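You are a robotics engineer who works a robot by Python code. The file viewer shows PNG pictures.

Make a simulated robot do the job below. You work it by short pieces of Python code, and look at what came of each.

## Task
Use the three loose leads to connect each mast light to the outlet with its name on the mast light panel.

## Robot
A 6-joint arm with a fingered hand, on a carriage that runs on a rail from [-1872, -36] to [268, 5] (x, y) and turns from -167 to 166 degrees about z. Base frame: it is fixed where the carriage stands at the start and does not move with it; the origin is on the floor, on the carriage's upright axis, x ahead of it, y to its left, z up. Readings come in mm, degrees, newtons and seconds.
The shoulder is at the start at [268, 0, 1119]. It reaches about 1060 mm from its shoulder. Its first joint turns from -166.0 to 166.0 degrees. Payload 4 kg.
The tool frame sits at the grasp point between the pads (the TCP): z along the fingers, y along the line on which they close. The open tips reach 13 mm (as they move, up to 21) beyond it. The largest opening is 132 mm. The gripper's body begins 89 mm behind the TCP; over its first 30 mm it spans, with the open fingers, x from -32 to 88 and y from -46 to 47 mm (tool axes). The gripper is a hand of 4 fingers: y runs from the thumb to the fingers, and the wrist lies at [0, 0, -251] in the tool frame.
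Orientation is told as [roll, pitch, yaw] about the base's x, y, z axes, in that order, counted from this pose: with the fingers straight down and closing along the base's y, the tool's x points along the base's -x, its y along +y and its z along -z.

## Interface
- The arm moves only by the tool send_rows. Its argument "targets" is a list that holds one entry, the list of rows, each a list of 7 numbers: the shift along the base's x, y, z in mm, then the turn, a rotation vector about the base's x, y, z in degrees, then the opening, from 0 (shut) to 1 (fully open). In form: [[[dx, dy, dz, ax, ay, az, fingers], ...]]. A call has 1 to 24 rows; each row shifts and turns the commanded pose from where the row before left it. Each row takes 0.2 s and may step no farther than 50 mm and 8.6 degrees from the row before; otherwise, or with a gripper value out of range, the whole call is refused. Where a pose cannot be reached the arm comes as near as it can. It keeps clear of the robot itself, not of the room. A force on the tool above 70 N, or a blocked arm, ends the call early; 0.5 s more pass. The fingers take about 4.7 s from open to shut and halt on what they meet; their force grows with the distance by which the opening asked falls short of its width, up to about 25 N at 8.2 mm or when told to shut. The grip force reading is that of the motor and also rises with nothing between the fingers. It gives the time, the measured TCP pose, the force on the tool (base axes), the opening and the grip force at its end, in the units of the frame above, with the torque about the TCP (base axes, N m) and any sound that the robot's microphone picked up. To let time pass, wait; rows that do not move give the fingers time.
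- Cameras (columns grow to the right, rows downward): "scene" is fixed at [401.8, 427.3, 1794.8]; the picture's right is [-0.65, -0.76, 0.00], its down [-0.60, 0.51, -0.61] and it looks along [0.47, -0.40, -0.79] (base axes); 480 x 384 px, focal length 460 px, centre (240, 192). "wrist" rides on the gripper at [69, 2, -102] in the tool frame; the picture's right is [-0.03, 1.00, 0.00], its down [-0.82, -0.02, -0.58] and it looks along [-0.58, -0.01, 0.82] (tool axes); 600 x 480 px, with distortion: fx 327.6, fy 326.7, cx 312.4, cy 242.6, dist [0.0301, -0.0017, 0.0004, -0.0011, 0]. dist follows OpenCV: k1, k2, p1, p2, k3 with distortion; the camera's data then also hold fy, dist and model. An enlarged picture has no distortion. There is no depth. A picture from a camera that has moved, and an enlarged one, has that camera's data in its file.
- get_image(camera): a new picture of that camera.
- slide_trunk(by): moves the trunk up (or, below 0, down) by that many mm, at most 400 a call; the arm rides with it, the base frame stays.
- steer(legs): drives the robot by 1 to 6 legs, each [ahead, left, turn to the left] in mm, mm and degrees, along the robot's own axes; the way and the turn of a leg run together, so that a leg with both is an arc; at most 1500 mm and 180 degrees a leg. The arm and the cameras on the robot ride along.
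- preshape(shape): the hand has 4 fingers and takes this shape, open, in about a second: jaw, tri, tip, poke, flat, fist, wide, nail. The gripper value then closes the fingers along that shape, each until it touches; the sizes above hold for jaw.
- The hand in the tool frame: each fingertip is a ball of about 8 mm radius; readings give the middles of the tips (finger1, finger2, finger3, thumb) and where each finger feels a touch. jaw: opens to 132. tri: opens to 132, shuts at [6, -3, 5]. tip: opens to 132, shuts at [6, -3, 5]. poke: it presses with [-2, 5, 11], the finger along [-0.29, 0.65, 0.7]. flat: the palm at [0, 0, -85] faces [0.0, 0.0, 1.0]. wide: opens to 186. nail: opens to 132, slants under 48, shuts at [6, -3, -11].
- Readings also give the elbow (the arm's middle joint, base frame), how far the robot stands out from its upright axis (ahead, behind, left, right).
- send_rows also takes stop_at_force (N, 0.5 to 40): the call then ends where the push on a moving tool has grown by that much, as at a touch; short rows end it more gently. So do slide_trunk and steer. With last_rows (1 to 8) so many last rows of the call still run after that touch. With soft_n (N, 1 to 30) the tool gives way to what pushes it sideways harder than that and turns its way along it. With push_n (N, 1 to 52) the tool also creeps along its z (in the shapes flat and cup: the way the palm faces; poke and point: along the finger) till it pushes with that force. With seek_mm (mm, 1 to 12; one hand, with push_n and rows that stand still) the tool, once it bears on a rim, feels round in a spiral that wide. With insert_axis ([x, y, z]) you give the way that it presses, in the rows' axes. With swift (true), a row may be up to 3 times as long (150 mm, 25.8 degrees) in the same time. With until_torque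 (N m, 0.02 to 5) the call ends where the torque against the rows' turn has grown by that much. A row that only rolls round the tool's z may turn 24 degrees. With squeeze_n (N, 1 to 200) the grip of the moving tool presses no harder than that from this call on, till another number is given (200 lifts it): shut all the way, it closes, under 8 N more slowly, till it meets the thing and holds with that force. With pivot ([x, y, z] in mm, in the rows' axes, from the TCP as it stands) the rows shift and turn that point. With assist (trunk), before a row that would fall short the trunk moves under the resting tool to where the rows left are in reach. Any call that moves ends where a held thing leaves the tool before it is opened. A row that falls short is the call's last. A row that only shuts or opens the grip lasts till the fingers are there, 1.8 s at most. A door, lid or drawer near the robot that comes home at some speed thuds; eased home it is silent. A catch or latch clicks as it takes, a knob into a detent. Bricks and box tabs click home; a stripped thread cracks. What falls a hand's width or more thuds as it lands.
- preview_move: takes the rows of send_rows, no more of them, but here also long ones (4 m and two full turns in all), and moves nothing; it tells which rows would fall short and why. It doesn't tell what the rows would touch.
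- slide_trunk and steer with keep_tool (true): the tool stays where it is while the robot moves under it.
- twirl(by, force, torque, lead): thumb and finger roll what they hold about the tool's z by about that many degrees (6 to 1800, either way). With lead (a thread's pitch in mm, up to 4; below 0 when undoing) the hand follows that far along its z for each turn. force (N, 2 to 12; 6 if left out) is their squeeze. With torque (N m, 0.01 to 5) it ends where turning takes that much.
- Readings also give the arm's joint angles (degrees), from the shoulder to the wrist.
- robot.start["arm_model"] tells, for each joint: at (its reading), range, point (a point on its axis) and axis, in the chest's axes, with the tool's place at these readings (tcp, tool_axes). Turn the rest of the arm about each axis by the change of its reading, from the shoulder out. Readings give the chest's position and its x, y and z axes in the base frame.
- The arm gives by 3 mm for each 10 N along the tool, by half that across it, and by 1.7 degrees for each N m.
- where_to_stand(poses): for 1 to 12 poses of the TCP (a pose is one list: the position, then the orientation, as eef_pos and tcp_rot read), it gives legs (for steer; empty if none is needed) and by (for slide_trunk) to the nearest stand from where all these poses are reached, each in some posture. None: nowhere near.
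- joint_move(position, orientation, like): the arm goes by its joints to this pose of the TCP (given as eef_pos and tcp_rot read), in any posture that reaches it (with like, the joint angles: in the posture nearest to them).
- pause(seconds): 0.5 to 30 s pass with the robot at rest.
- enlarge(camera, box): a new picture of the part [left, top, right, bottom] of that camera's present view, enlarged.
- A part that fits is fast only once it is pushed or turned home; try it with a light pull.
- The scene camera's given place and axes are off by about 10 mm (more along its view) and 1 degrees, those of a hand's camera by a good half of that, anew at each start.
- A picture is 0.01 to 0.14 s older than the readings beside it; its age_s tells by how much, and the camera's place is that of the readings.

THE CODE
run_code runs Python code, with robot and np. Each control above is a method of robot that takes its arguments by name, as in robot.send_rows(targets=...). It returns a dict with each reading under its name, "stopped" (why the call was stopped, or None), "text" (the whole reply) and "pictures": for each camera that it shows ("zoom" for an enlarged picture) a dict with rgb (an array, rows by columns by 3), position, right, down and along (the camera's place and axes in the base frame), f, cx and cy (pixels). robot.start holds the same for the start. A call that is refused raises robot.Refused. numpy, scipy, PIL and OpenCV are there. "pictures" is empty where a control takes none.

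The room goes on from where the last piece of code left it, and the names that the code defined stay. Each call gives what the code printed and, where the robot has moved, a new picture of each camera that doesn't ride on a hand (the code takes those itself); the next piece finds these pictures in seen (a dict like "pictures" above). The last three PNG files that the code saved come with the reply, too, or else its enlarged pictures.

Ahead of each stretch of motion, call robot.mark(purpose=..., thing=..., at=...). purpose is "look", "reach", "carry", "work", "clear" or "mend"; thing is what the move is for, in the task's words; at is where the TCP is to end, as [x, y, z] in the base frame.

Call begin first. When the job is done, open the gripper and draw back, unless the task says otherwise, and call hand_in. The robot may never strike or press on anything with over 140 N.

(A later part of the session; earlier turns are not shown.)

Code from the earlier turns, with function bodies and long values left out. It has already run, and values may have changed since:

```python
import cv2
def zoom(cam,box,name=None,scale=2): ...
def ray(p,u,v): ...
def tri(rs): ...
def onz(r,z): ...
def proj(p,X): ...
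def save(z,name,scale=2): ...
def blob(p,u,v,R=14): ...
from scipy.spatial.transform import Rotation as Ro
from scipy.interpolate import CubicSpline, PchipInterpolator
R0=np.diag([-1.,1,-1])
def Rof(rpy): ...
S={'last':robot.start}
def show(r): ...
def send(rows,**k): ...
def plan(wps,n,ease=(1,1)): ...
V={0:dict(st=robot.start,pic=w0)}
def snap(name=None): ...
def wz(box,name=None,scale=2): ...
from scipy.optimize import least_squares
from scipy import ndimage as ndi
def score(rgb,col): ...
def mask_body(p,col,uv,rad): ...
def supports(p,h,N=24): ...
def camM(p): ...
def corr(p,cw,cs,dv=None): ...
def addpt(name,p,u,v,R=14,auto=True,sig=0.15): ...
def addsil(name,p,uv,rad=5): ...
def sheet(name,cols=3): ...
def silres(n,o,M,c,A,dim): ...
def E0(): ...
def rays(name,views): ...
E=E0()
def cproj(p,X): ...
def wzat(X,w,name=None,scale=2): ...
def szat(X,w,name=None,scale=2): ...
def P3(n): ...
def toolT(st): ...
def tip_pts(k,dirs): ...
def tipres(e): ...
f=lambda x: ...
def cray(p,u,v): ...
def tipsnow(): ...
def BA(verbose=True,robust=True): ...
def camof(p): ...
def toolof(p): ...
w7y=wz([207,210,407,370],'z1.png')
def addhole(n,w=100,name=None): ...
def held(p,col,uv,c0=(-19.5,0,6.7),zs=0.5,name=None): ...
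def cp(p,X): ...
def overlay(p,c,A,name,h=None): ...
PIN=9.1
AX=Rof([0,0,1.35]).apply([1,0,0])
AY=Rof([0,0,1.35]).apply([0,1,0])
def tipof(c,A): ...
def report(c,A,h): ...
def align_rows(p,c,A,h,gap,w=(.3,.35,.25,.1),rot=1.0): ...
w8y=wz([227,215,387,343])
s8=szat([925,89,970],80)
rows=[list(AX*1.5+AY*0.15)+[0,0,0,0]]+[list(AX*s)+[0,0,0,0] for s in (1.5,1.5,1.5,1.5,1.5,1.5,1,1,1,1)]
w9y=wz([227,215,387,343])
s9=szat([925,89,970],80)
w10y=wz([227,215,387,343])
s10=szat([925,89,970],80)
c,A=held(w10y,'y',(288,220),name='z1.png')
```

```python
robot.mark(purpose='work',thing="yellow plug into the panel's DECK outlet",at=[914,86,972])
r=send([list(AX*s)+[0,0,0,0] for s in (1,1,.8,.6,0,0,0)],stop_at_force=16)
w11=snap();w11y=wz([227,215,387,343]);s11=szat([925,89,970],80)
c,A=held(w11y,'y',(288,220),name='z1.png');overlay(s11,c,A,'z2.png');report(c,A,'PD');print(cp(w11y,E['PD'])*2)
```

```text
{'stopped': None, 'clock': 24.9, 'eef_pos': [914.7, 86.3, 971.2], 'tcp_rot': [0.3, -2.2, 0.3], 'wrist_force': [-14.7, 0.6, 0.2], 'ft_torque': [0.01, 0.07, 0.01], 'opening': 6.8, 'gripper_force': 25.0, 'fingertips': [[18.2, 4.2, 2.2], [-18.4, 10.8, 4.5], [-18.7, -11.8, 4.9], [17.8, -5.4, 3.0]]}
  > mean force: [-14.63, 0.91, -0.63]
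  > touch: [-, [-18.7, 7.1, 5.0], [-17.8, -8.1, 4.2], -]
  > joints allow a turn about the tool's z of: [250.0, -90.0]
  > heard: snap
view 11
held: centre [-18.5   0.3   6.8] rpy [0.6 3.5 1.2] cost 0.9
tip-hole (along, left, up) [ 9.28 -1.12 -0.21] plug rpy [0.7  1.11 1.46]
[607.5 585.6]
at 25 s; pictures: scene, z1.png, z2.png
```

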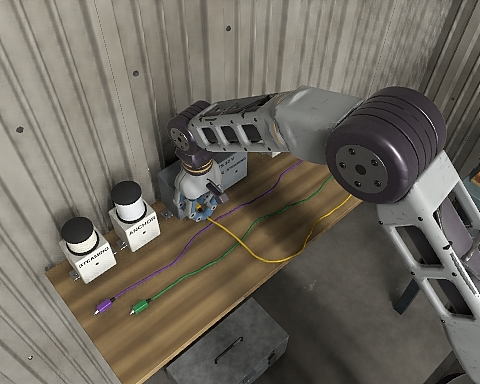

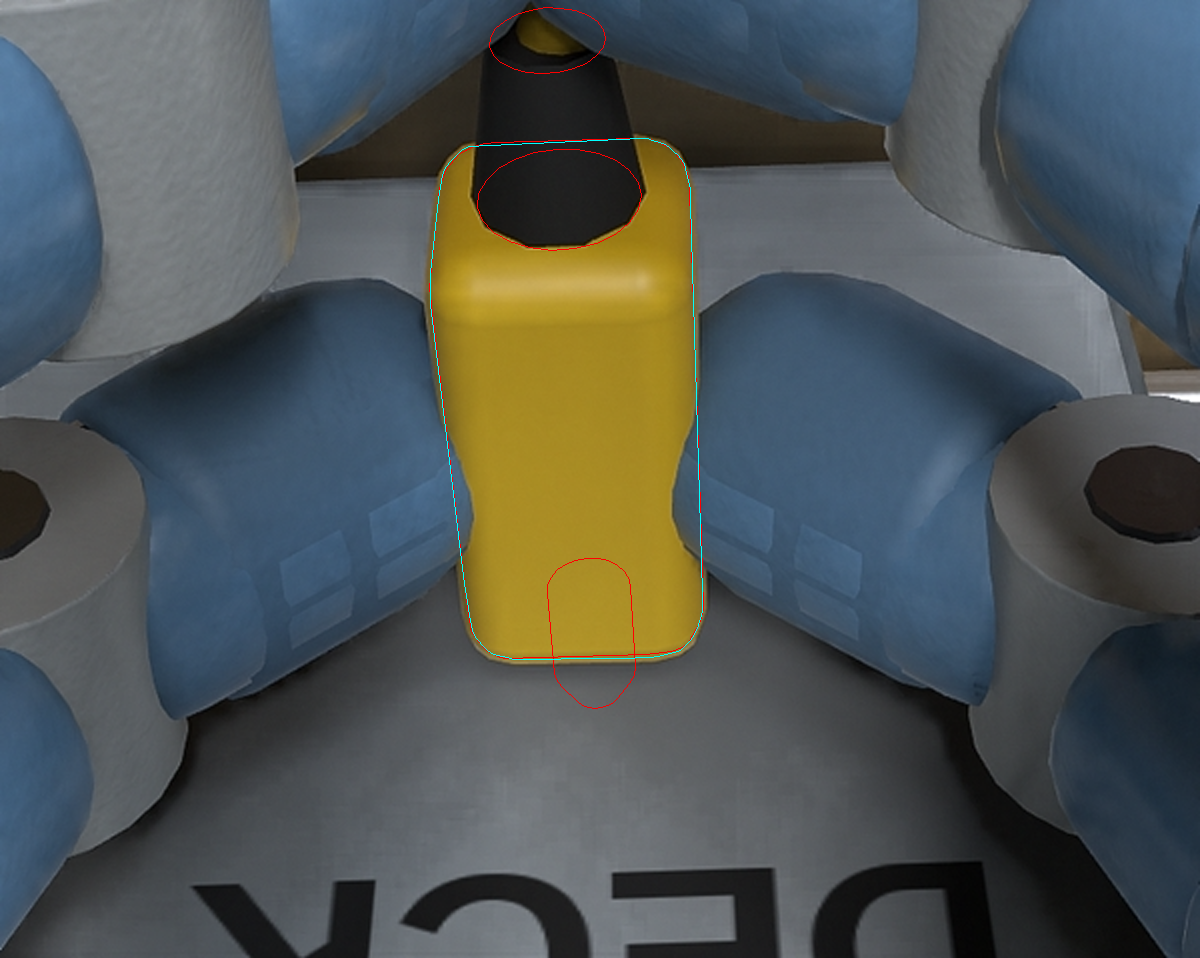

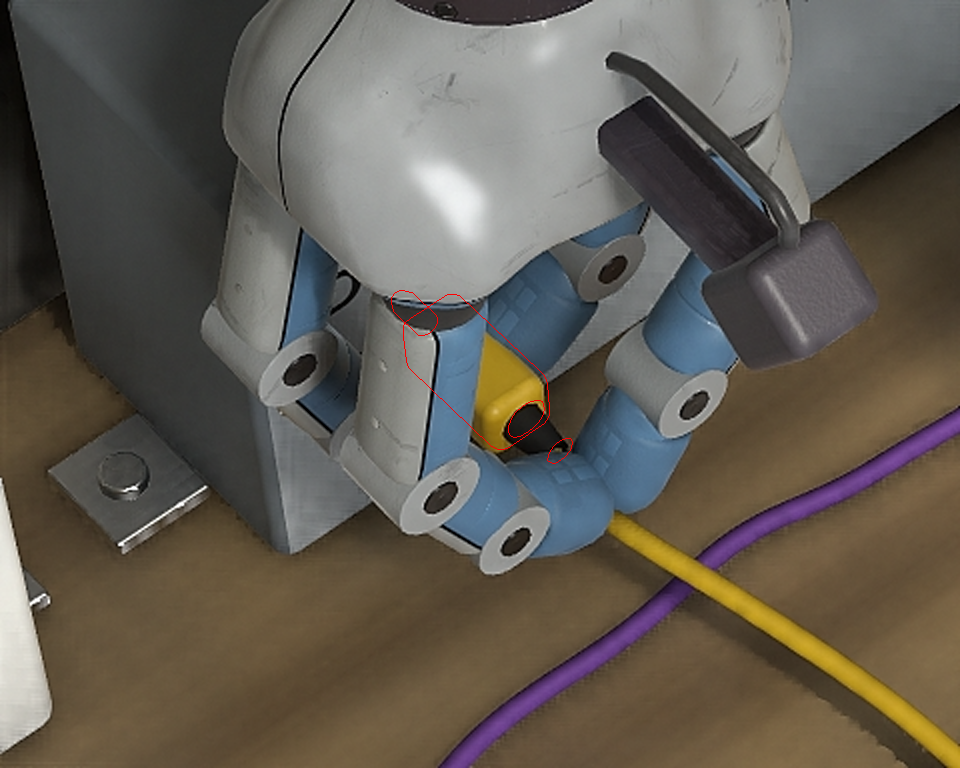

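```python
robot.mark(purpose='work',thing="light pull on the yellow plug in the panel's DECK outlet",at=[913,86,972])
r=send([list(-AX*s)+[0,0,0,0] for s in (1.8,1.5,1.0,.7,0,0,0)])
w12=snap();w12y=wz([227,215,387,343],'z1.png',1)
```

```text
{'stopped': None, 'clock': 26.4, 'eef_pos': [914.3, 86.9, 972.5], 'tcp_rot': [0.2, -2.7, 0.3], 'wrist_force': [-1.8, 0.9, -4.2], 'ft_torque': [0.01, 0.11, -0.01], 'opening': 6.8, 'gripper_force': 25.3, 'fingertips': [[18.2, 4.2, 2.2], [-18.4, 10.8, 4.5], [-18.7, -11.8, 4.9], [17.8, -5.4, 3.0]]}
  > mean force: [-2.17, 1.45, -4.32]
  > touch: [-, [-19.7, 6.7, 5.1], [-18.2, -7.0, 4.4], -]
  > joints allow a turn about the tool's z of: [250.0, -90.0]
view 12
at 26 s; pictures: scene, z1.png
```

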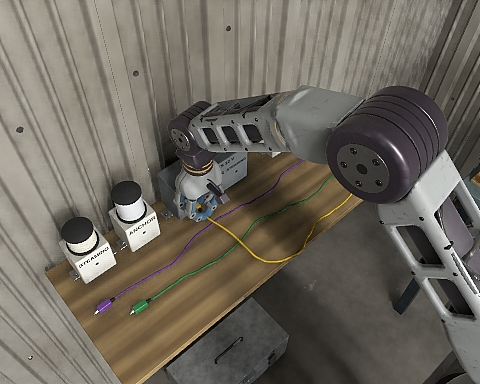

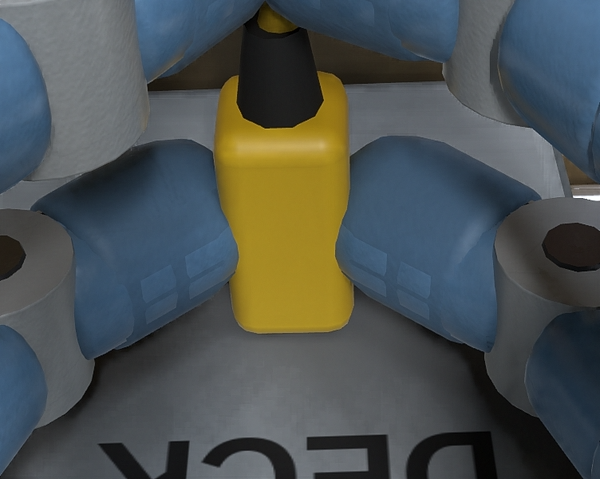

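```python
r=send([list(-AX*s+np.array([0,.1*s,-.45*s]))+[0,0,0,0] for s in (1.2,.9,0,0,0)])
w13=snap();w13y=wz([227,215,387,343],'z1.png',1)
def locate(n,p,uv=None,name=None,yaw0=None):
    if uv is None: uv=cproj(p,P3(n))
    h=mask_body(p,n[0],uv,4);nn=supports(p,h,36);o,M=camof(p)
    X=onz(cray(p,*h.mean(0)),E['zp'][0])
    def f(x,rb=True):
        q=silres(nn,o,M,np.r_[x[:2],E['zp']],Rof([0,0,x[2]]).as_matrix(),E['dim'])
        return np.sign(q)*np.sqrt(np.log1p((q/0.4)**2)) if rb else q
    s=least_squares(f,least_squares(f,[X[0],X[1],E[n][2] if yaw0 is None else yaw0],args=(False,)).x)
    if name: overlay(p,np.r_[s.x[:2],E['zp']],Rof([0,0,s.x[2]]).as_matrix(),name,h)
    print(n,s.x,'cost',round(s.cost,1));return s.x
locate('gL',szat(P3('gL'),80));
```

```text
{'stopped': None, 'clock': 27.5, 'eef_pos': [914.1, 87.3, 972.2], 'tcp_rot': [0.2, -2.8, 0.2], 'wrist_force': [2.8, -0.5, -1.0], 'ft_torque': [-0.01, 0.01, -0.05], 'opening': 6.8, 'gripper_force': 25.3, 'fingertips': [[18.2, 4.2, 2.2], [-18.4, 10.8, 4.5], [-18.7, -11.8, 4.9], [17.8, -5.4, 3.0]]}
  > mean force: [1.61, -0.85, -1.28]
  > touch: [-, [-18.6, 6.3, 4.8], [-17.4, -8.0, 4.7], -]
  > joints allow a turn about the tool's z of: [250.0, -90.0]
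view 13
gL [824.5 307.9  88.5] cost 0.9
at 28 s; pictures: scene, z1.png
```

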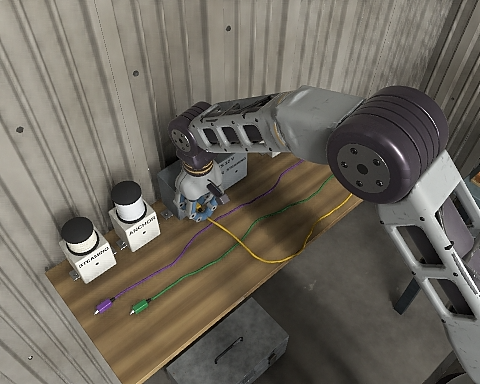

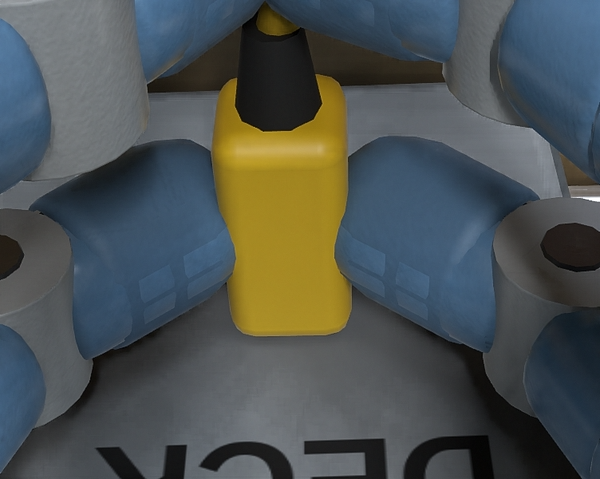

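```python
S.update(p=np.array([913.5,86.5,972.0]),R=Rof([0.2,-2.8,0.25]),var=0.5)
def fuse(p,R):
    k=S['var']/(S['var']+0.8);S['p']=S['p']+k*(np.array(p)-S['p']);S['R']=Ro.from_rotvec(k*(R*S['R'].inv()).as_rotvec())*S['R'];S['var']*=1-k
def show(r):
    print({k:r[k] for k in ('clock','eef_pos','tcp_rot','wrist_force','opening','gripper_force') if k in r})
    std=('clock','eef_pos','tcp_rot','wrist_force','ft_torque','opening','gripper_force','fingertips','shape','joint','elbow','trunk travel','robot x','stands out','chest')
    for l in r['text'].split('\n'):
        if not l.startswith(std): print('  >',l)
def send(rows,**k):
    r=robot.send_rows(targets=[[[float(x) for x in row] for row in rows]],**k)
    S['last']=r; S['g']=rows[-1][6]; show(r)
    for row in rows: S['p']=S['p']+row[:3];S['R']=Ro.from_rotvec(row[3:6],degrees=True)*S['R']
    S['var']+=0.02+0.001*np.linalg.norm(np.array(rows)[:,:3].sum(0))
    if r['stopped']: S['var']=1e3
    if r['stopped'] or np.linalg.norm(r['wrist_force'])<3.5: fuse(r['eef_pos'],Rof(r['tcp_rot']))
    return r
def snap(name=None):
    p=robot.get_image(camera='wrist')['pictures']['wrist']
    k=max(V)+1; V[k]=dict(st=S['last'],pic=p); p['view']=k
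    if name: save(p,name)
    t,R=toolof(p)
    if np.linalg.norm(S['last']['wrist_force'])<3.5: fuse(t,Ro.from_matrix(R@R0))
    print('view',k,'est',S['p'],S['R'].as_euler('xyz',degrees=True)); return p
def plan(wps,n,ease=(1,1)):
    P=np.array([list(S['p'])+list(S['R'].as_euler('xyz',degrees=True))+[S['g']]]+[list(p)+list(o)+[g] for p,o,g in wps],float)
    d=np.maximum(np.linalg.norm(np.diff(P[:,:3],axis=0),axis=1),4*np.linalg.norm(np.diff(P[:,3:6],axis=0),axis=1))+1e-3
    s=np.r_[0,np.cumsum(d)]/d.sum()
    f=PchipInterpolator(s,P);t=(np.arange(n)+.5)/n;v=np.ones(n)
    if ease[0]: v=np.minimum(v,0.15+t/0.25)
    if ease[1]: v=np.minimum(v,0.1+(1-t)/0.3)
    Q=f(np.clip(np.r_[0,np.cumsum(v)]/v.sum(),0,1));rows=[]
    for a,b in zip(Q[:-1],Q[1:]):
        rows.append(list(b[:3]-a[:3])+list((Rof(b[3:6])*Rof(a[3:6]).inv()).as_rotvec(degrees=True))+[float(np.clip(b[6],0,1))])
    A=np.array(rows);m=np.linalg.norm(A[:,:3],axis=1).max(),np.linalg.norm(A[:,3:6],axis=1).max()
    if (m[0]>45 or m[1]>8.3) and n<24: return plan(wps,n+1,ease)
    return rows
GO=0.24;ZG=934.1
def grasp_xy(g): a=np.radians(g[2]);return np.array(g[:2])-19.5*np.array([np.cos(a),np.sin(a)])
def release(thing):
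    p=S['p']+[-14,0,32]
    robot.mark(purpose='clear',thing=thing,at=[float(x) for x in p])
    return send([[0,0,0,0,0,0,GO],[-1.5,0,3,0,0,0,GO],[-3,0,8,0,0,0,GO],[-4.5,0,11,0,0,0,GO],[-5,0,10,0,0,0,GO]])
release('left plug of the yellow lead')
g=E['gL'];xy=grasp_xy(g)
robot.mark(purpose='reach',thing='left plug of the green lead',at=[float(xy[0]),float(xy[1]),ZG])
r=send(plan([((850,200,1000),(0,0,48),GO),((xy[0]+1,xy[1]-6,975),(0,0,g[2]-2),GO),((*xy,954),(0,0,g[2]),GO)],14))
w=snap('w.png');wg=wzat(P3('gL'),200);g=locate('gL',wg,name='z1.png');t,R=toolof(wg);print(grasp_xy(g)-t[:2],t)
szat([925,89,966],80,'z2.png');
```

```text
{'clock': 29.6, 'eef_pos': [898.8, 87.7, 1003.4], 'tcp_rot': [0.2, -2.8, 0.3], 'wrist_force': [-0.5, 0.2, -0.8], 'opening': 32.1, 'gripper_force': 0.1}
{'clock': 33.4, 'eef_pos': [822.6, 286.9, 954.7], 'tcp_rot': [-0.1, 0.0, 88.8], 'wrist_force': [-0.2, -0.3, 0.3], 'opening': 32.1, 'gripper_force': 0.2}
view 14 est [823.5 287.7 954.1] [-0.  -0.  88.7]
gL [825.7 308.2  88.4] cost 0.3
[1.4 1.4] [823.8 287.3 953.6]
at 33 s; pictures: scene, w.png, z1.png, z2.png
```

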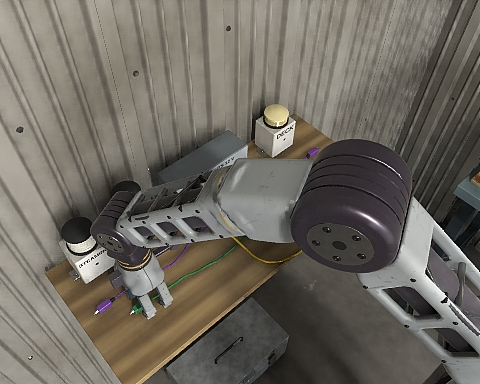

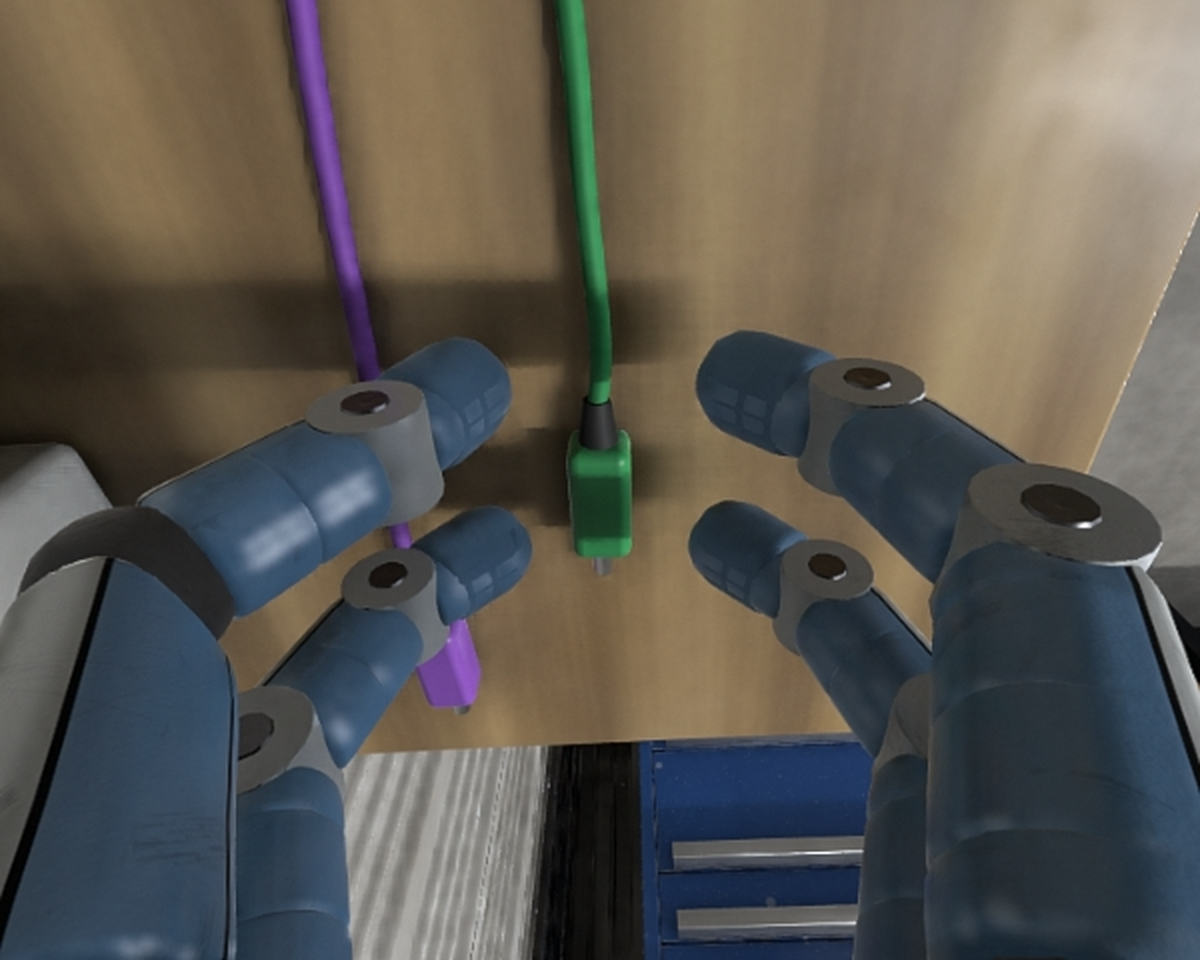

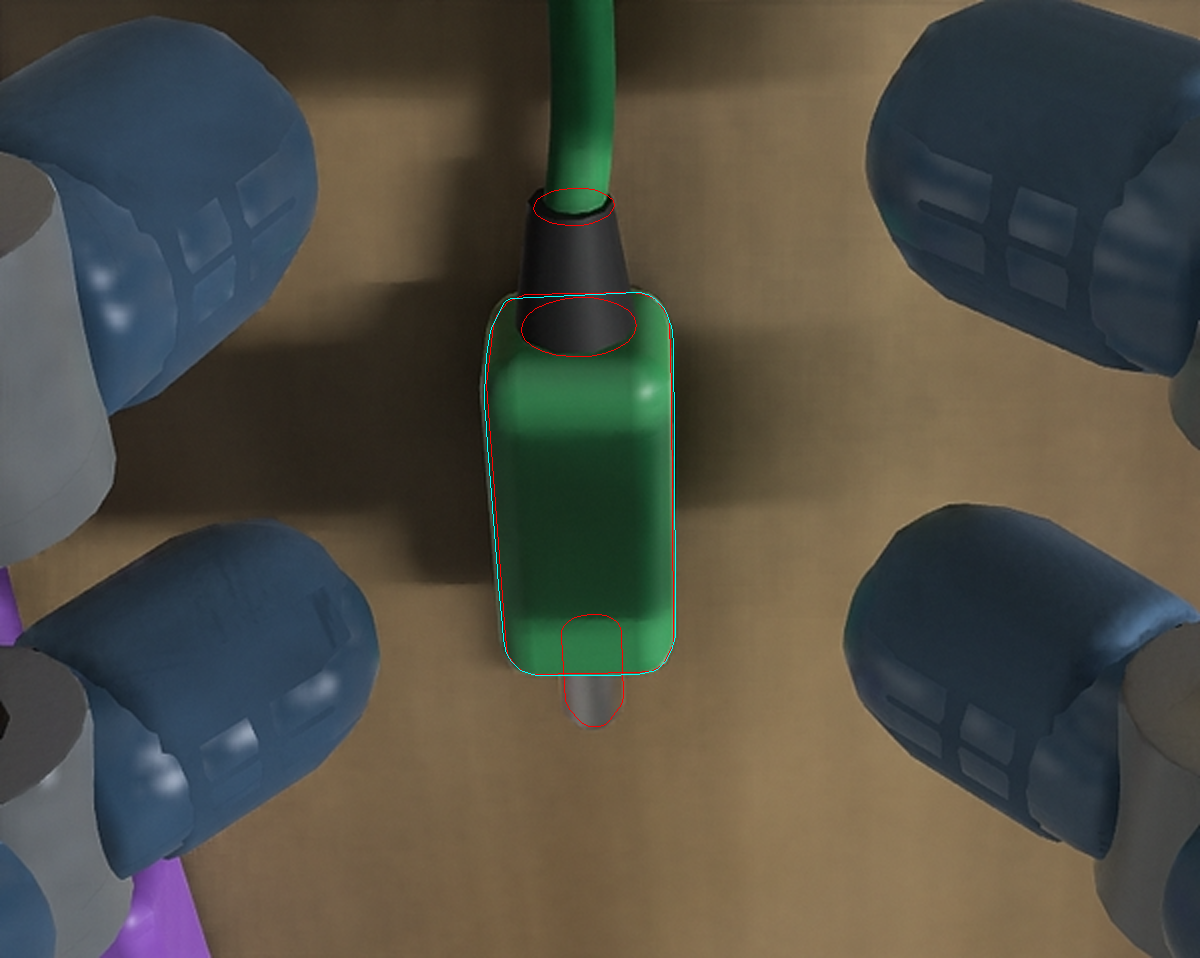

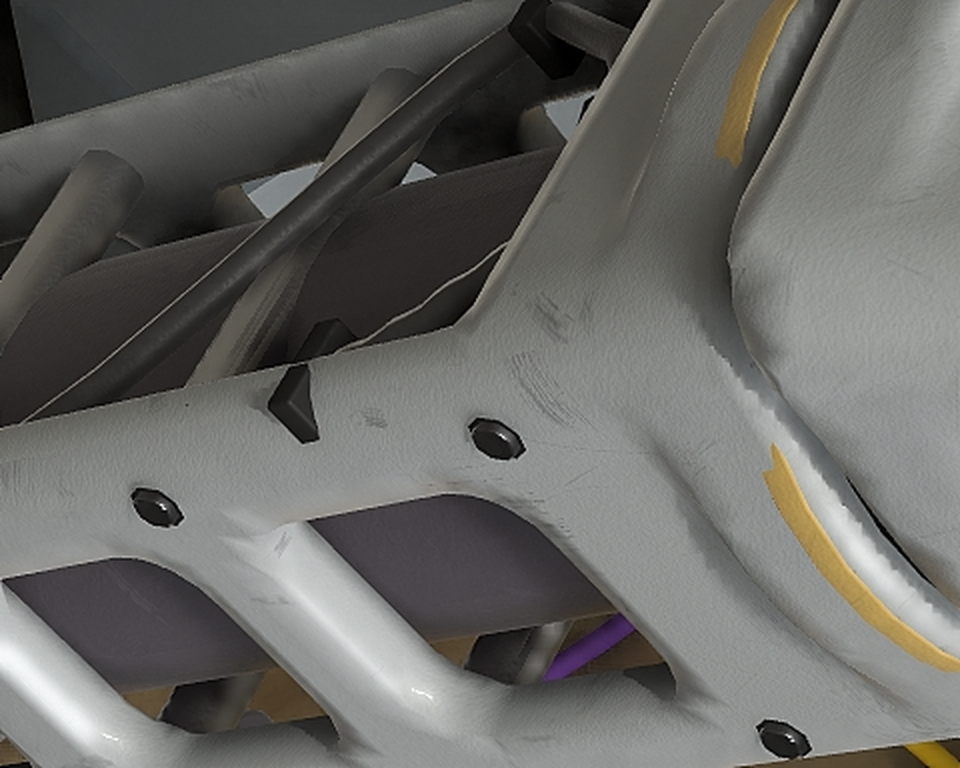

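```python
def pick(d,dyaw,thing,hole,dz=None):
    dz=ZG-S['p'][2] if dz is None else dz
    rows=[[d[0]*a,d[1]*a,dz*b,0,0,dyaw*a,GO] for a,b in ((.6,.25),(.4,.35),(0,.25),(0,.11),(0,.04))]
    r=send(rows+[[0,0,0,0,0,0,GO],[0,0,0,0,0,0,0],[0,0,0,0,0,0,0]])
    if r['stopped']: return r
    robot.mark(purpose='carry',thing=thing,at=[float(x) for x in E[hole]-47*AX+[0,0,6]])
    return r
r=pick((1.4,1.1),-0.3,'left plug of the green lead','LA');print(r['fingertips'])
w=snap();wg=wz([227,215,387,343]);c,A=held(wg,'g',(288,220),name='z1.png')
```

```text
{'clock': 36.8, 'eef_pos': [824.2, 288.8, 935.5], 'tcp_rot': [-0.1, 0.0, 88.2], 'wrist_force': [-0.4, 0.3, 2.8], 'opening': 0.1, 'gripper_force': 25.1}
  > mean force: [0.09, -0.15, 2.57]
  > touch: [-, [-17.7, 7.1, 3.5], [-18.4, -7.4, 4.2], -]
[[17.7, 5.8, 4.5], [-18.0, 12.4, 3.9], [-18.2, -10.9, 3.8], [18.4, -4.7, 5.0]]
view 15 est [824.4 288.8 934.4] [-0.1 -0.  88.4]
held: centre [-20.    1.3   6.3] rpy [-0.3 -7.9 -0.4] cost 19.2
at 37 s; pictures: scene, z1.png
```

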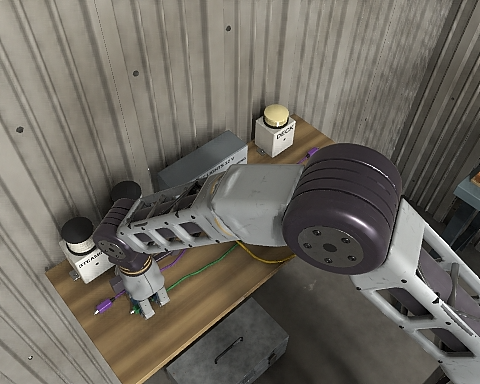

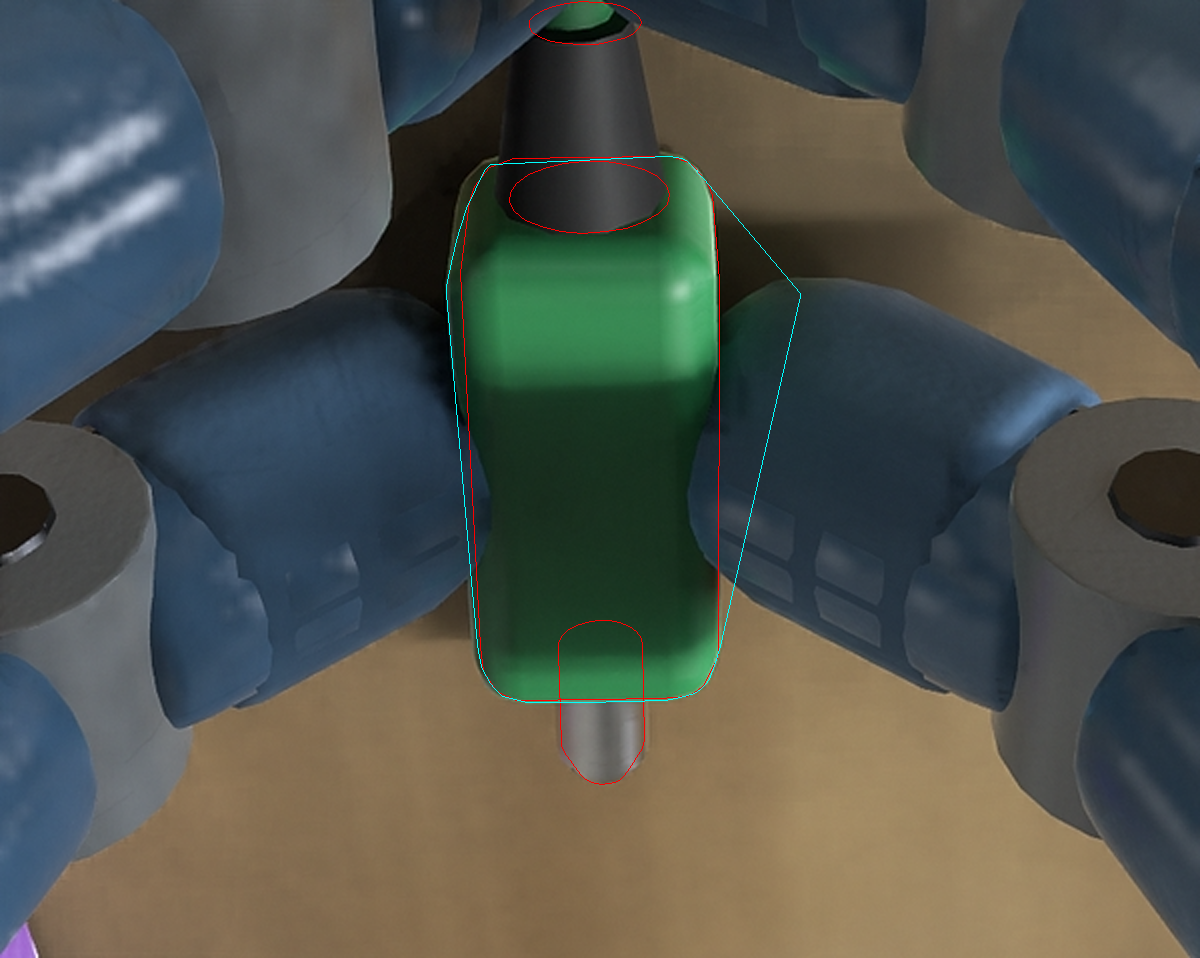

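```python
wz([200,110,400,270],'z1.png');szat(P3('gL'),70,'z2.png');print(tipsnow(),r['ft_torque'])
```

```text
[[818. 271. 929.]
 [813. 307. 930.]
 [836. 307. 930.]
 [828. 271. 929.]] [0.04, 0.01, -0.01]
at 37 s; pictures: scene, z1.png, z2.png
```

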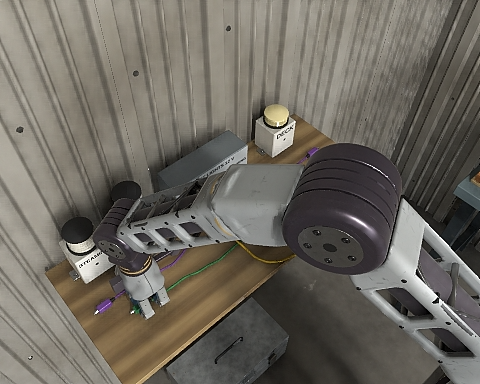

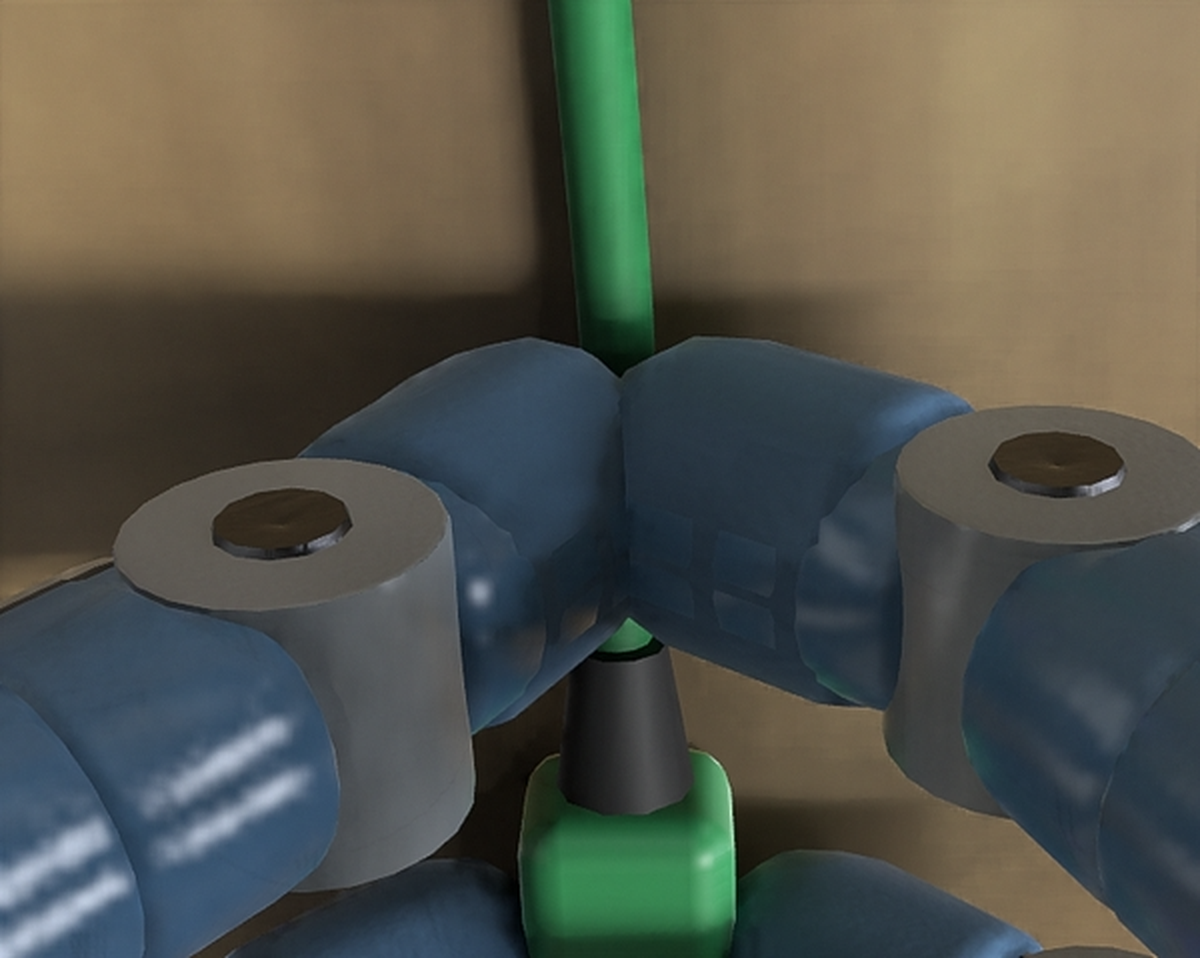

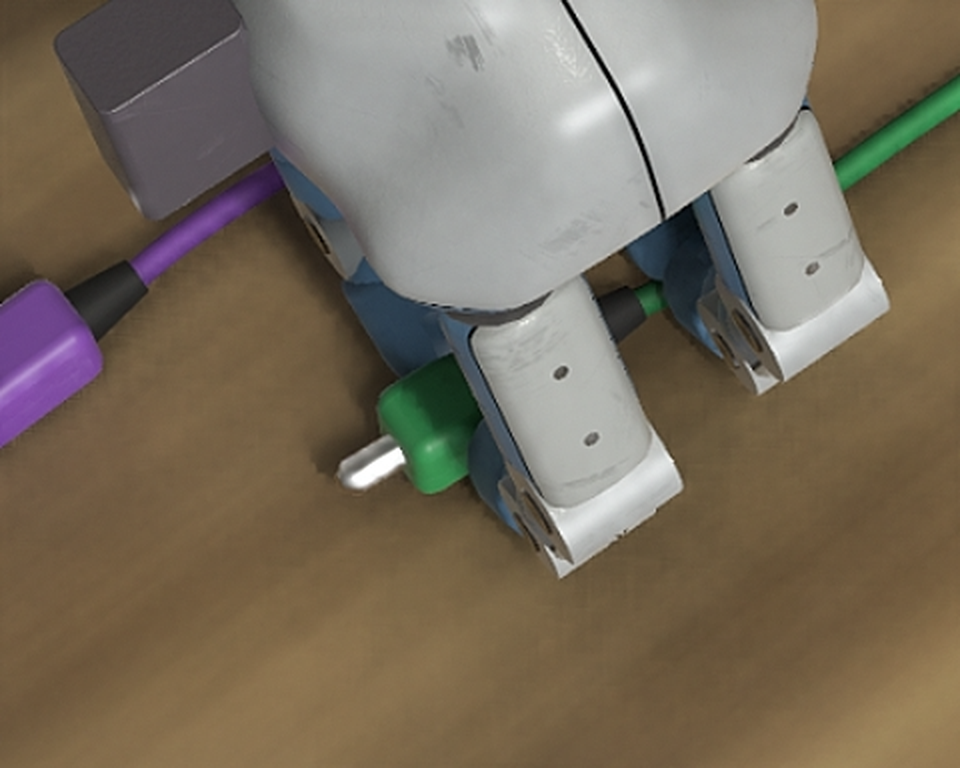

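```python
robot.mark(purpose='mend',thing='left plug of the green lead',at=[824.5,289,934.7])
r=send([[0,0,0,0,0,0,0.18],[0,0.4,0.3,0,0,0,0.18]])
w=snap();wg=wz([227,215,387,343]);c,A=held(wg,'g',(288,220),name='z2.png');print(r['fingertips'])
r=send([[0,0,0,0,0,0,0],[0,0,0,0,0,0,0]],squeeze_n=6);print(r['fingertips'])
def score(rgb,col):
    a=cv2.GaussianBlur(rgb.astype(np.float32),(0,0),0.7);R,G,B=a[...,0],a[...,1],a[...,2]
    s=R+G+B+1
    if col=='y': return ((R+G)/2-B)/s-0.255
    if col=='g': return np.minimum((G-R)/s-0.07,(G-B)/s-0.075)
    if col=='p': return np.minimum((B-G)/s-0.05,(R-G)/s-0.03)
w=snap();wg=wz([227,215,387,343]);c,A=held(wg,'g',(288,220),name='z1.png')
```

```text
{'clock': 38.7, 'eef_pos': [825.1, 289.1, 933.8], 'tcp_rot': [-0.1, 0.0, 88.2], 'wrist_force': [1.0, 0.0, 0.0], 'opening': 21.9, 'gripper_force': 0.1}
view 16 est [824.2 289.1 934.4] [-0.1 -0.  88.3]
held: centre [-19.9   0.7   6.5] rpy [-0.5 -0.3 -0.5] cost 2.3
[[18.8, 12.5, 3.5], [-17.4, 15.4, 4.2], [-18.2, -15.9, 4.4], [18.1, -16.0, 4.0]]
{'clock': 40.6, 'eef_pos': [824.7, 288.5, 935.5], 'tcp_rot': [-0.2, 0.1, 88.2], 'wrist_force': [0.7, 0.3, 3.7], 'opening': 0.0, 'gripper_force': 6.4}
  > mean force: [0.23, 0.05, 3.15]
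  > touch: [[18.1, 8.7, 16.1], [-18.2, 6.8, 5.1], [-19.1, -6.3, 5.3], [18.2, -7.8, 15.7]]
[[18.8, 10.4, 5.9], [-17.7, 12.0, 5.1], [-17.7, -12.6, 4.7], [17.9, -5.6, 7.3]]
view 17 est [824.2 289.1 934.4] [-0.1 -0.  88.3]
held: centre [-19.3   0.8   6.5] rpy [-0.2 -2.9 -1.6] cost 12.5
at 41 s; pictures: scene, z2.png, z1.png
```

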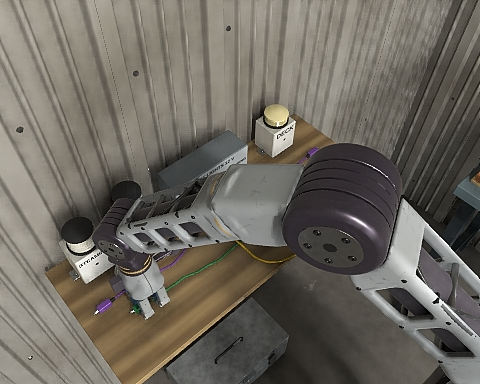

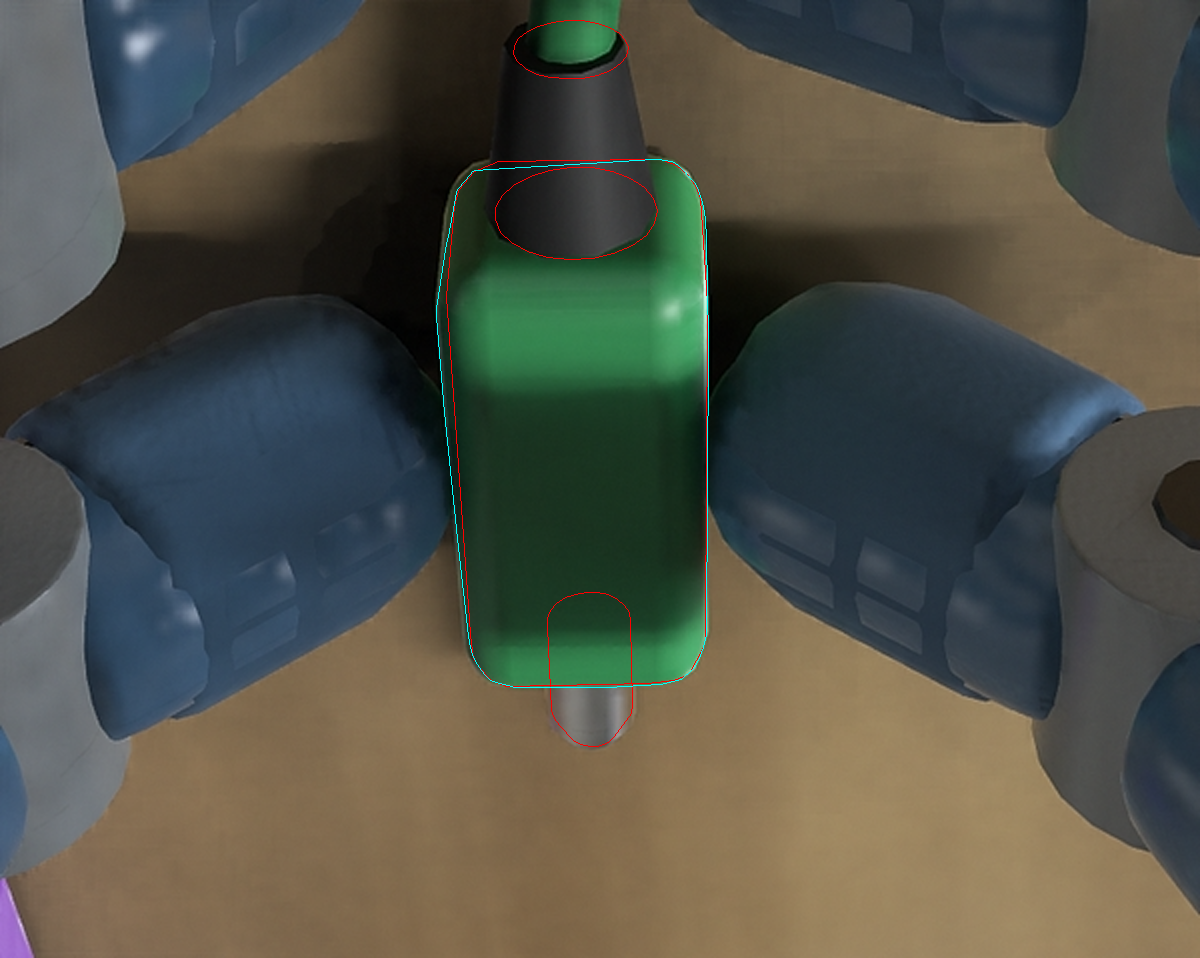

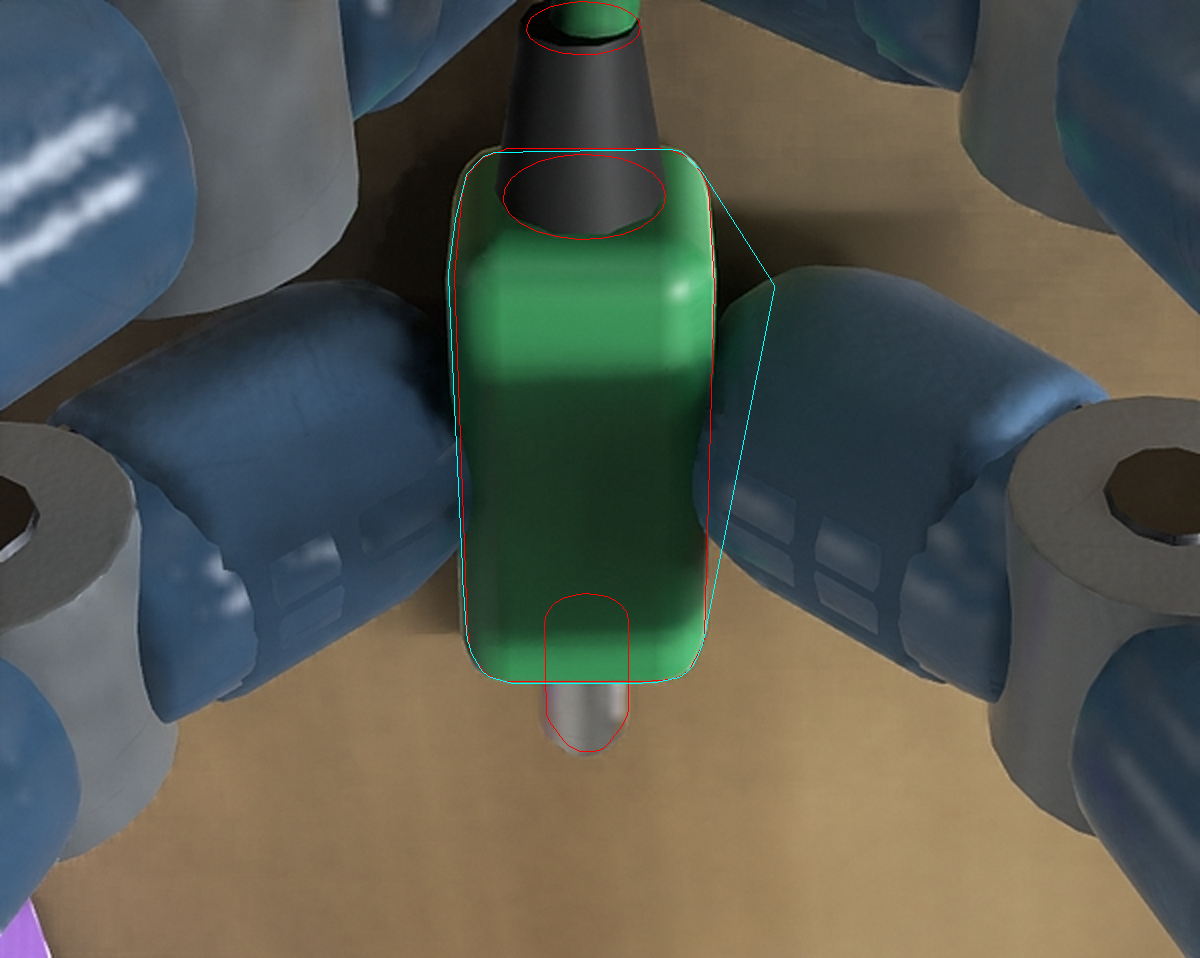

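```python
robot.mark(purpose='carry',thing='left plug of the green lead',at=[896,213,972])
r=send([[0,0,0,0,0,0,0],[0,0,0,0,0,0,0],[0,0,0,0,0,0,0],[0,0,3,0,0,0,0],[0,-1,7,0,0,0,0],[0,-3,10,0,0,-1,0],[1,-5,10,0,0,-2,0]],squeeze_n=200);print(r['fingertips'])
def score(rgb,col):
    a=cv2.GaussianBlur(rgb.astype(np.float32),(0,0),0.7);R,G,B=a[...,0],a[...,1],a[...,2]
    s=R+G+B+1
    if col=='y': return ((R+G)/2-B)/s-0.255
    if col=='g': return np.minimum((G-R)/s-0.07,(G-B)/s-0.05)
    if col=='p': return np.minimum((B-G)/s-0.05,(R-G)/s-0.03)
w=snap();wg=wz([227,215,387,343]);c,A=held(wg,'g',(288,220),name='z1.png')
```

```text
{'clock': 42.4, 'eef_pos': [825.4, 280.6, 965.2], 'tcp_rot': [-0.1, -0.1, 85.4], 'wrist_force': [0.4, -0.1, 0.6], 'opening': 0.0, 'gripper_force': 25.3}
  > touch: [-, [-17.7, 7.0, 4.6], [-18.5, -7.2, 4.1], -]
[[17.6, 6.2, 5.1], [-17.6, 11.8, 5.0], [-17.9, -11.8, 3.4], [18.8, -4.0, 6.1]]
view 18 est [825.4 280.1 964.9] [-0.1 -0.1 85.3]
held: centre [-12.8   1.    6.8] rpy [-1.3 45.4 -4.1] cost 71.4
at 42 s; pictures: scene, z1.png
```

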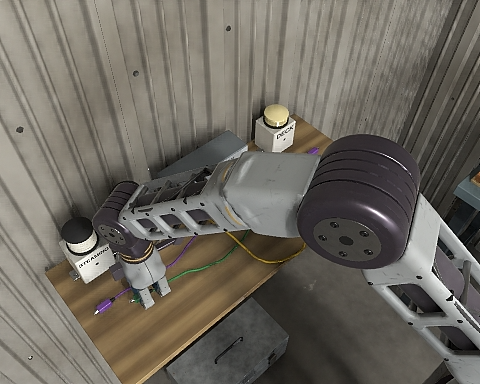

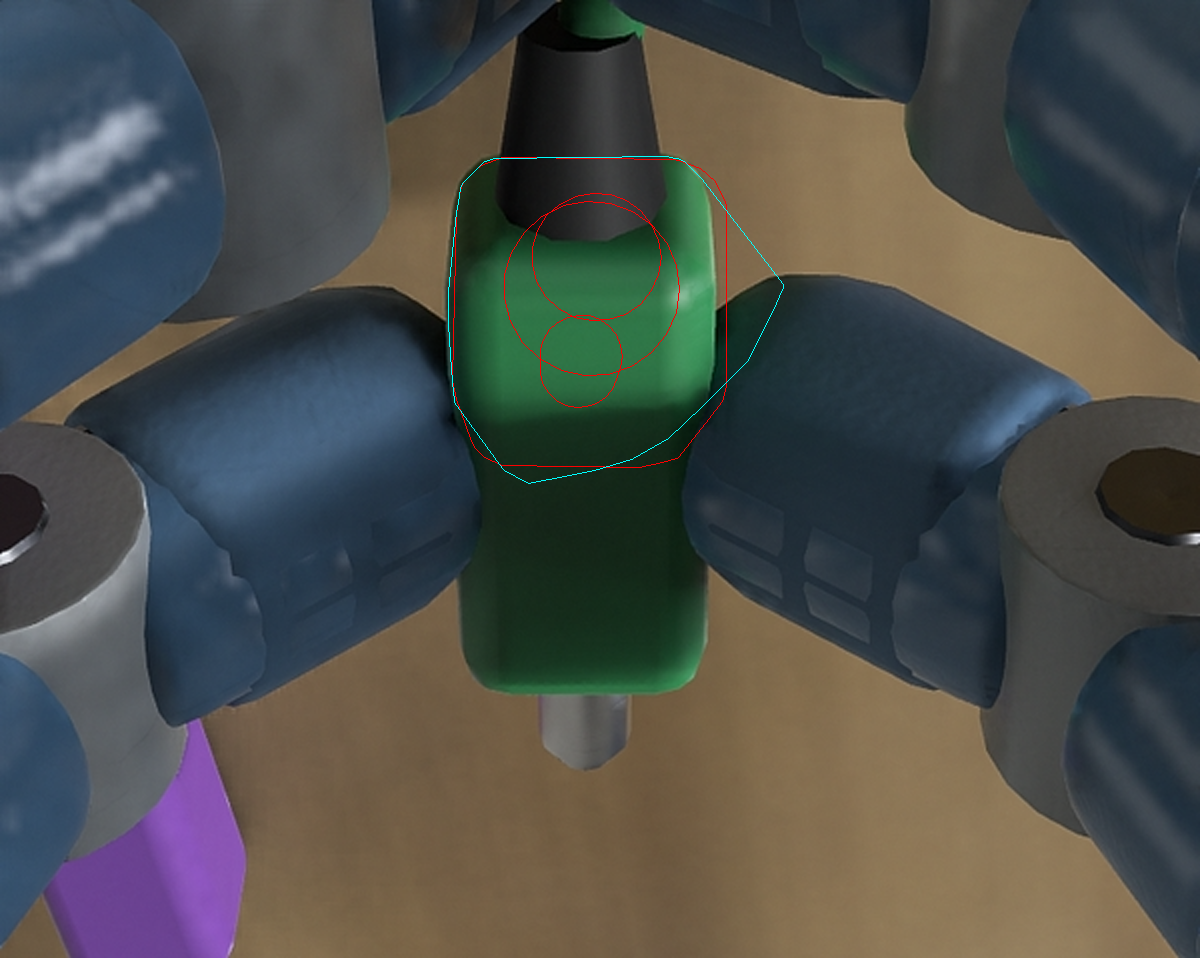

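```python
def mask_body(p,col,uv,rad):
    sc=cv2.resize(score(p['rgb'],col),None,fx=3,fy=3,interpolation=cv2.INTER_CUBIC)
    br=cv2.resize(p['rgb'].max(2).astype(np.float32),None,fx=3,fy=3,interpolation=cv2.INTER_CUBIC)
    m=((sc>0)&(br>(70 if col=='y' else 22))).astype(np.uint8)
    m=cv2.morphologyEx(m,cv2.MORPH_CLOSE,cv2.getStructuringElement(cv2.MORPH_ELLIPSE,(9,9)))
    m=ndi.binary_fill_holes(m).astype(np.uint8)
    k=int(rad*3)|1
    m=cv2.morphologyEx(m,cv2.MORPH_OPEN,cv2.getStructuringElement(cv2.MORPH_ELLIPSE,(k,k)))
    m=cv2.morphologyEx(m,cv2.MORPH_CLOSE,cv2.getStructuringElement(cv2.MORPH_ELLIPSE,(21,21)))
    lab,n=ndi.label(m)
    ys,xs=np.nonzero(m); i=np.argmin((xs-uv[0]*3)**2+(ys-uv[1]*3)**2)
    m=(lab==lab[ys[i],xs[i]]).astype(np.uint8)
    c=max(cv2.findContours(m,cv2.RETR_EXTERNAL,cv2.CHAIN_APPROX_NONE)[0],key=len)
    h=cv2.convexHull(c)[:,0,:]
    return (h+0.5)/3-0.5
c,A=held(wg,'g',(288,220))
r=send(plan([((850,240,980),(0,0.5,45),0),((884,212.5,972),(0,1.2,2.6),0)],13))
w=snap('w.png');addhole('LA');BA(0)
wg=wz([227,225,387,353]);c,A=held(wg,'g',(288,190),c0=(-19.5,0,6.3),name='z1.png');report(c,A,'LA')
sg=szat(E['LA']+[0,0,50],90);overlay(sg,c,A,'z2.png');print(E['LA'],E['cw'])
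```

```text
held: centre [-19.8   0.7   6.4] rpy [ 1.  -5.7 -0.8] cost 15.5
{'clock': 45.5, 'eef_pos': [883.0, 215.0, 971.0], 'tcp_rot': [-0.2, 1.3, 2.7], 'wrist_force': [0.3, 0.5, -0.2], 'opening': 0.0, 'gripper_force': 25.4}
  > touch: [-, [-18.0, 6.7, 4.3], [-18.3, -7.0, 4.1], -]
view 19 est [883.3 213.  971.7] [-0.1  1.2  2.7]
LA found [ 12.2 290.4 243.2  86.   68. ] px/mm 12.0
held: centre [-19.3   0.7   5.9] rpy [-0.4 -5.6 -0.9] cost 2.0
tip-hole (along, left, up) [-19.1    2.55   0.95] plug rpy [-0.51 -4.31  1.95]
[943.2 213.6 965.9] [ 3.4 -1.2  2.2  0.6  0.5 -0. ]
at 45 s; pictures: scene, w.png, z1.png, z2.png
```

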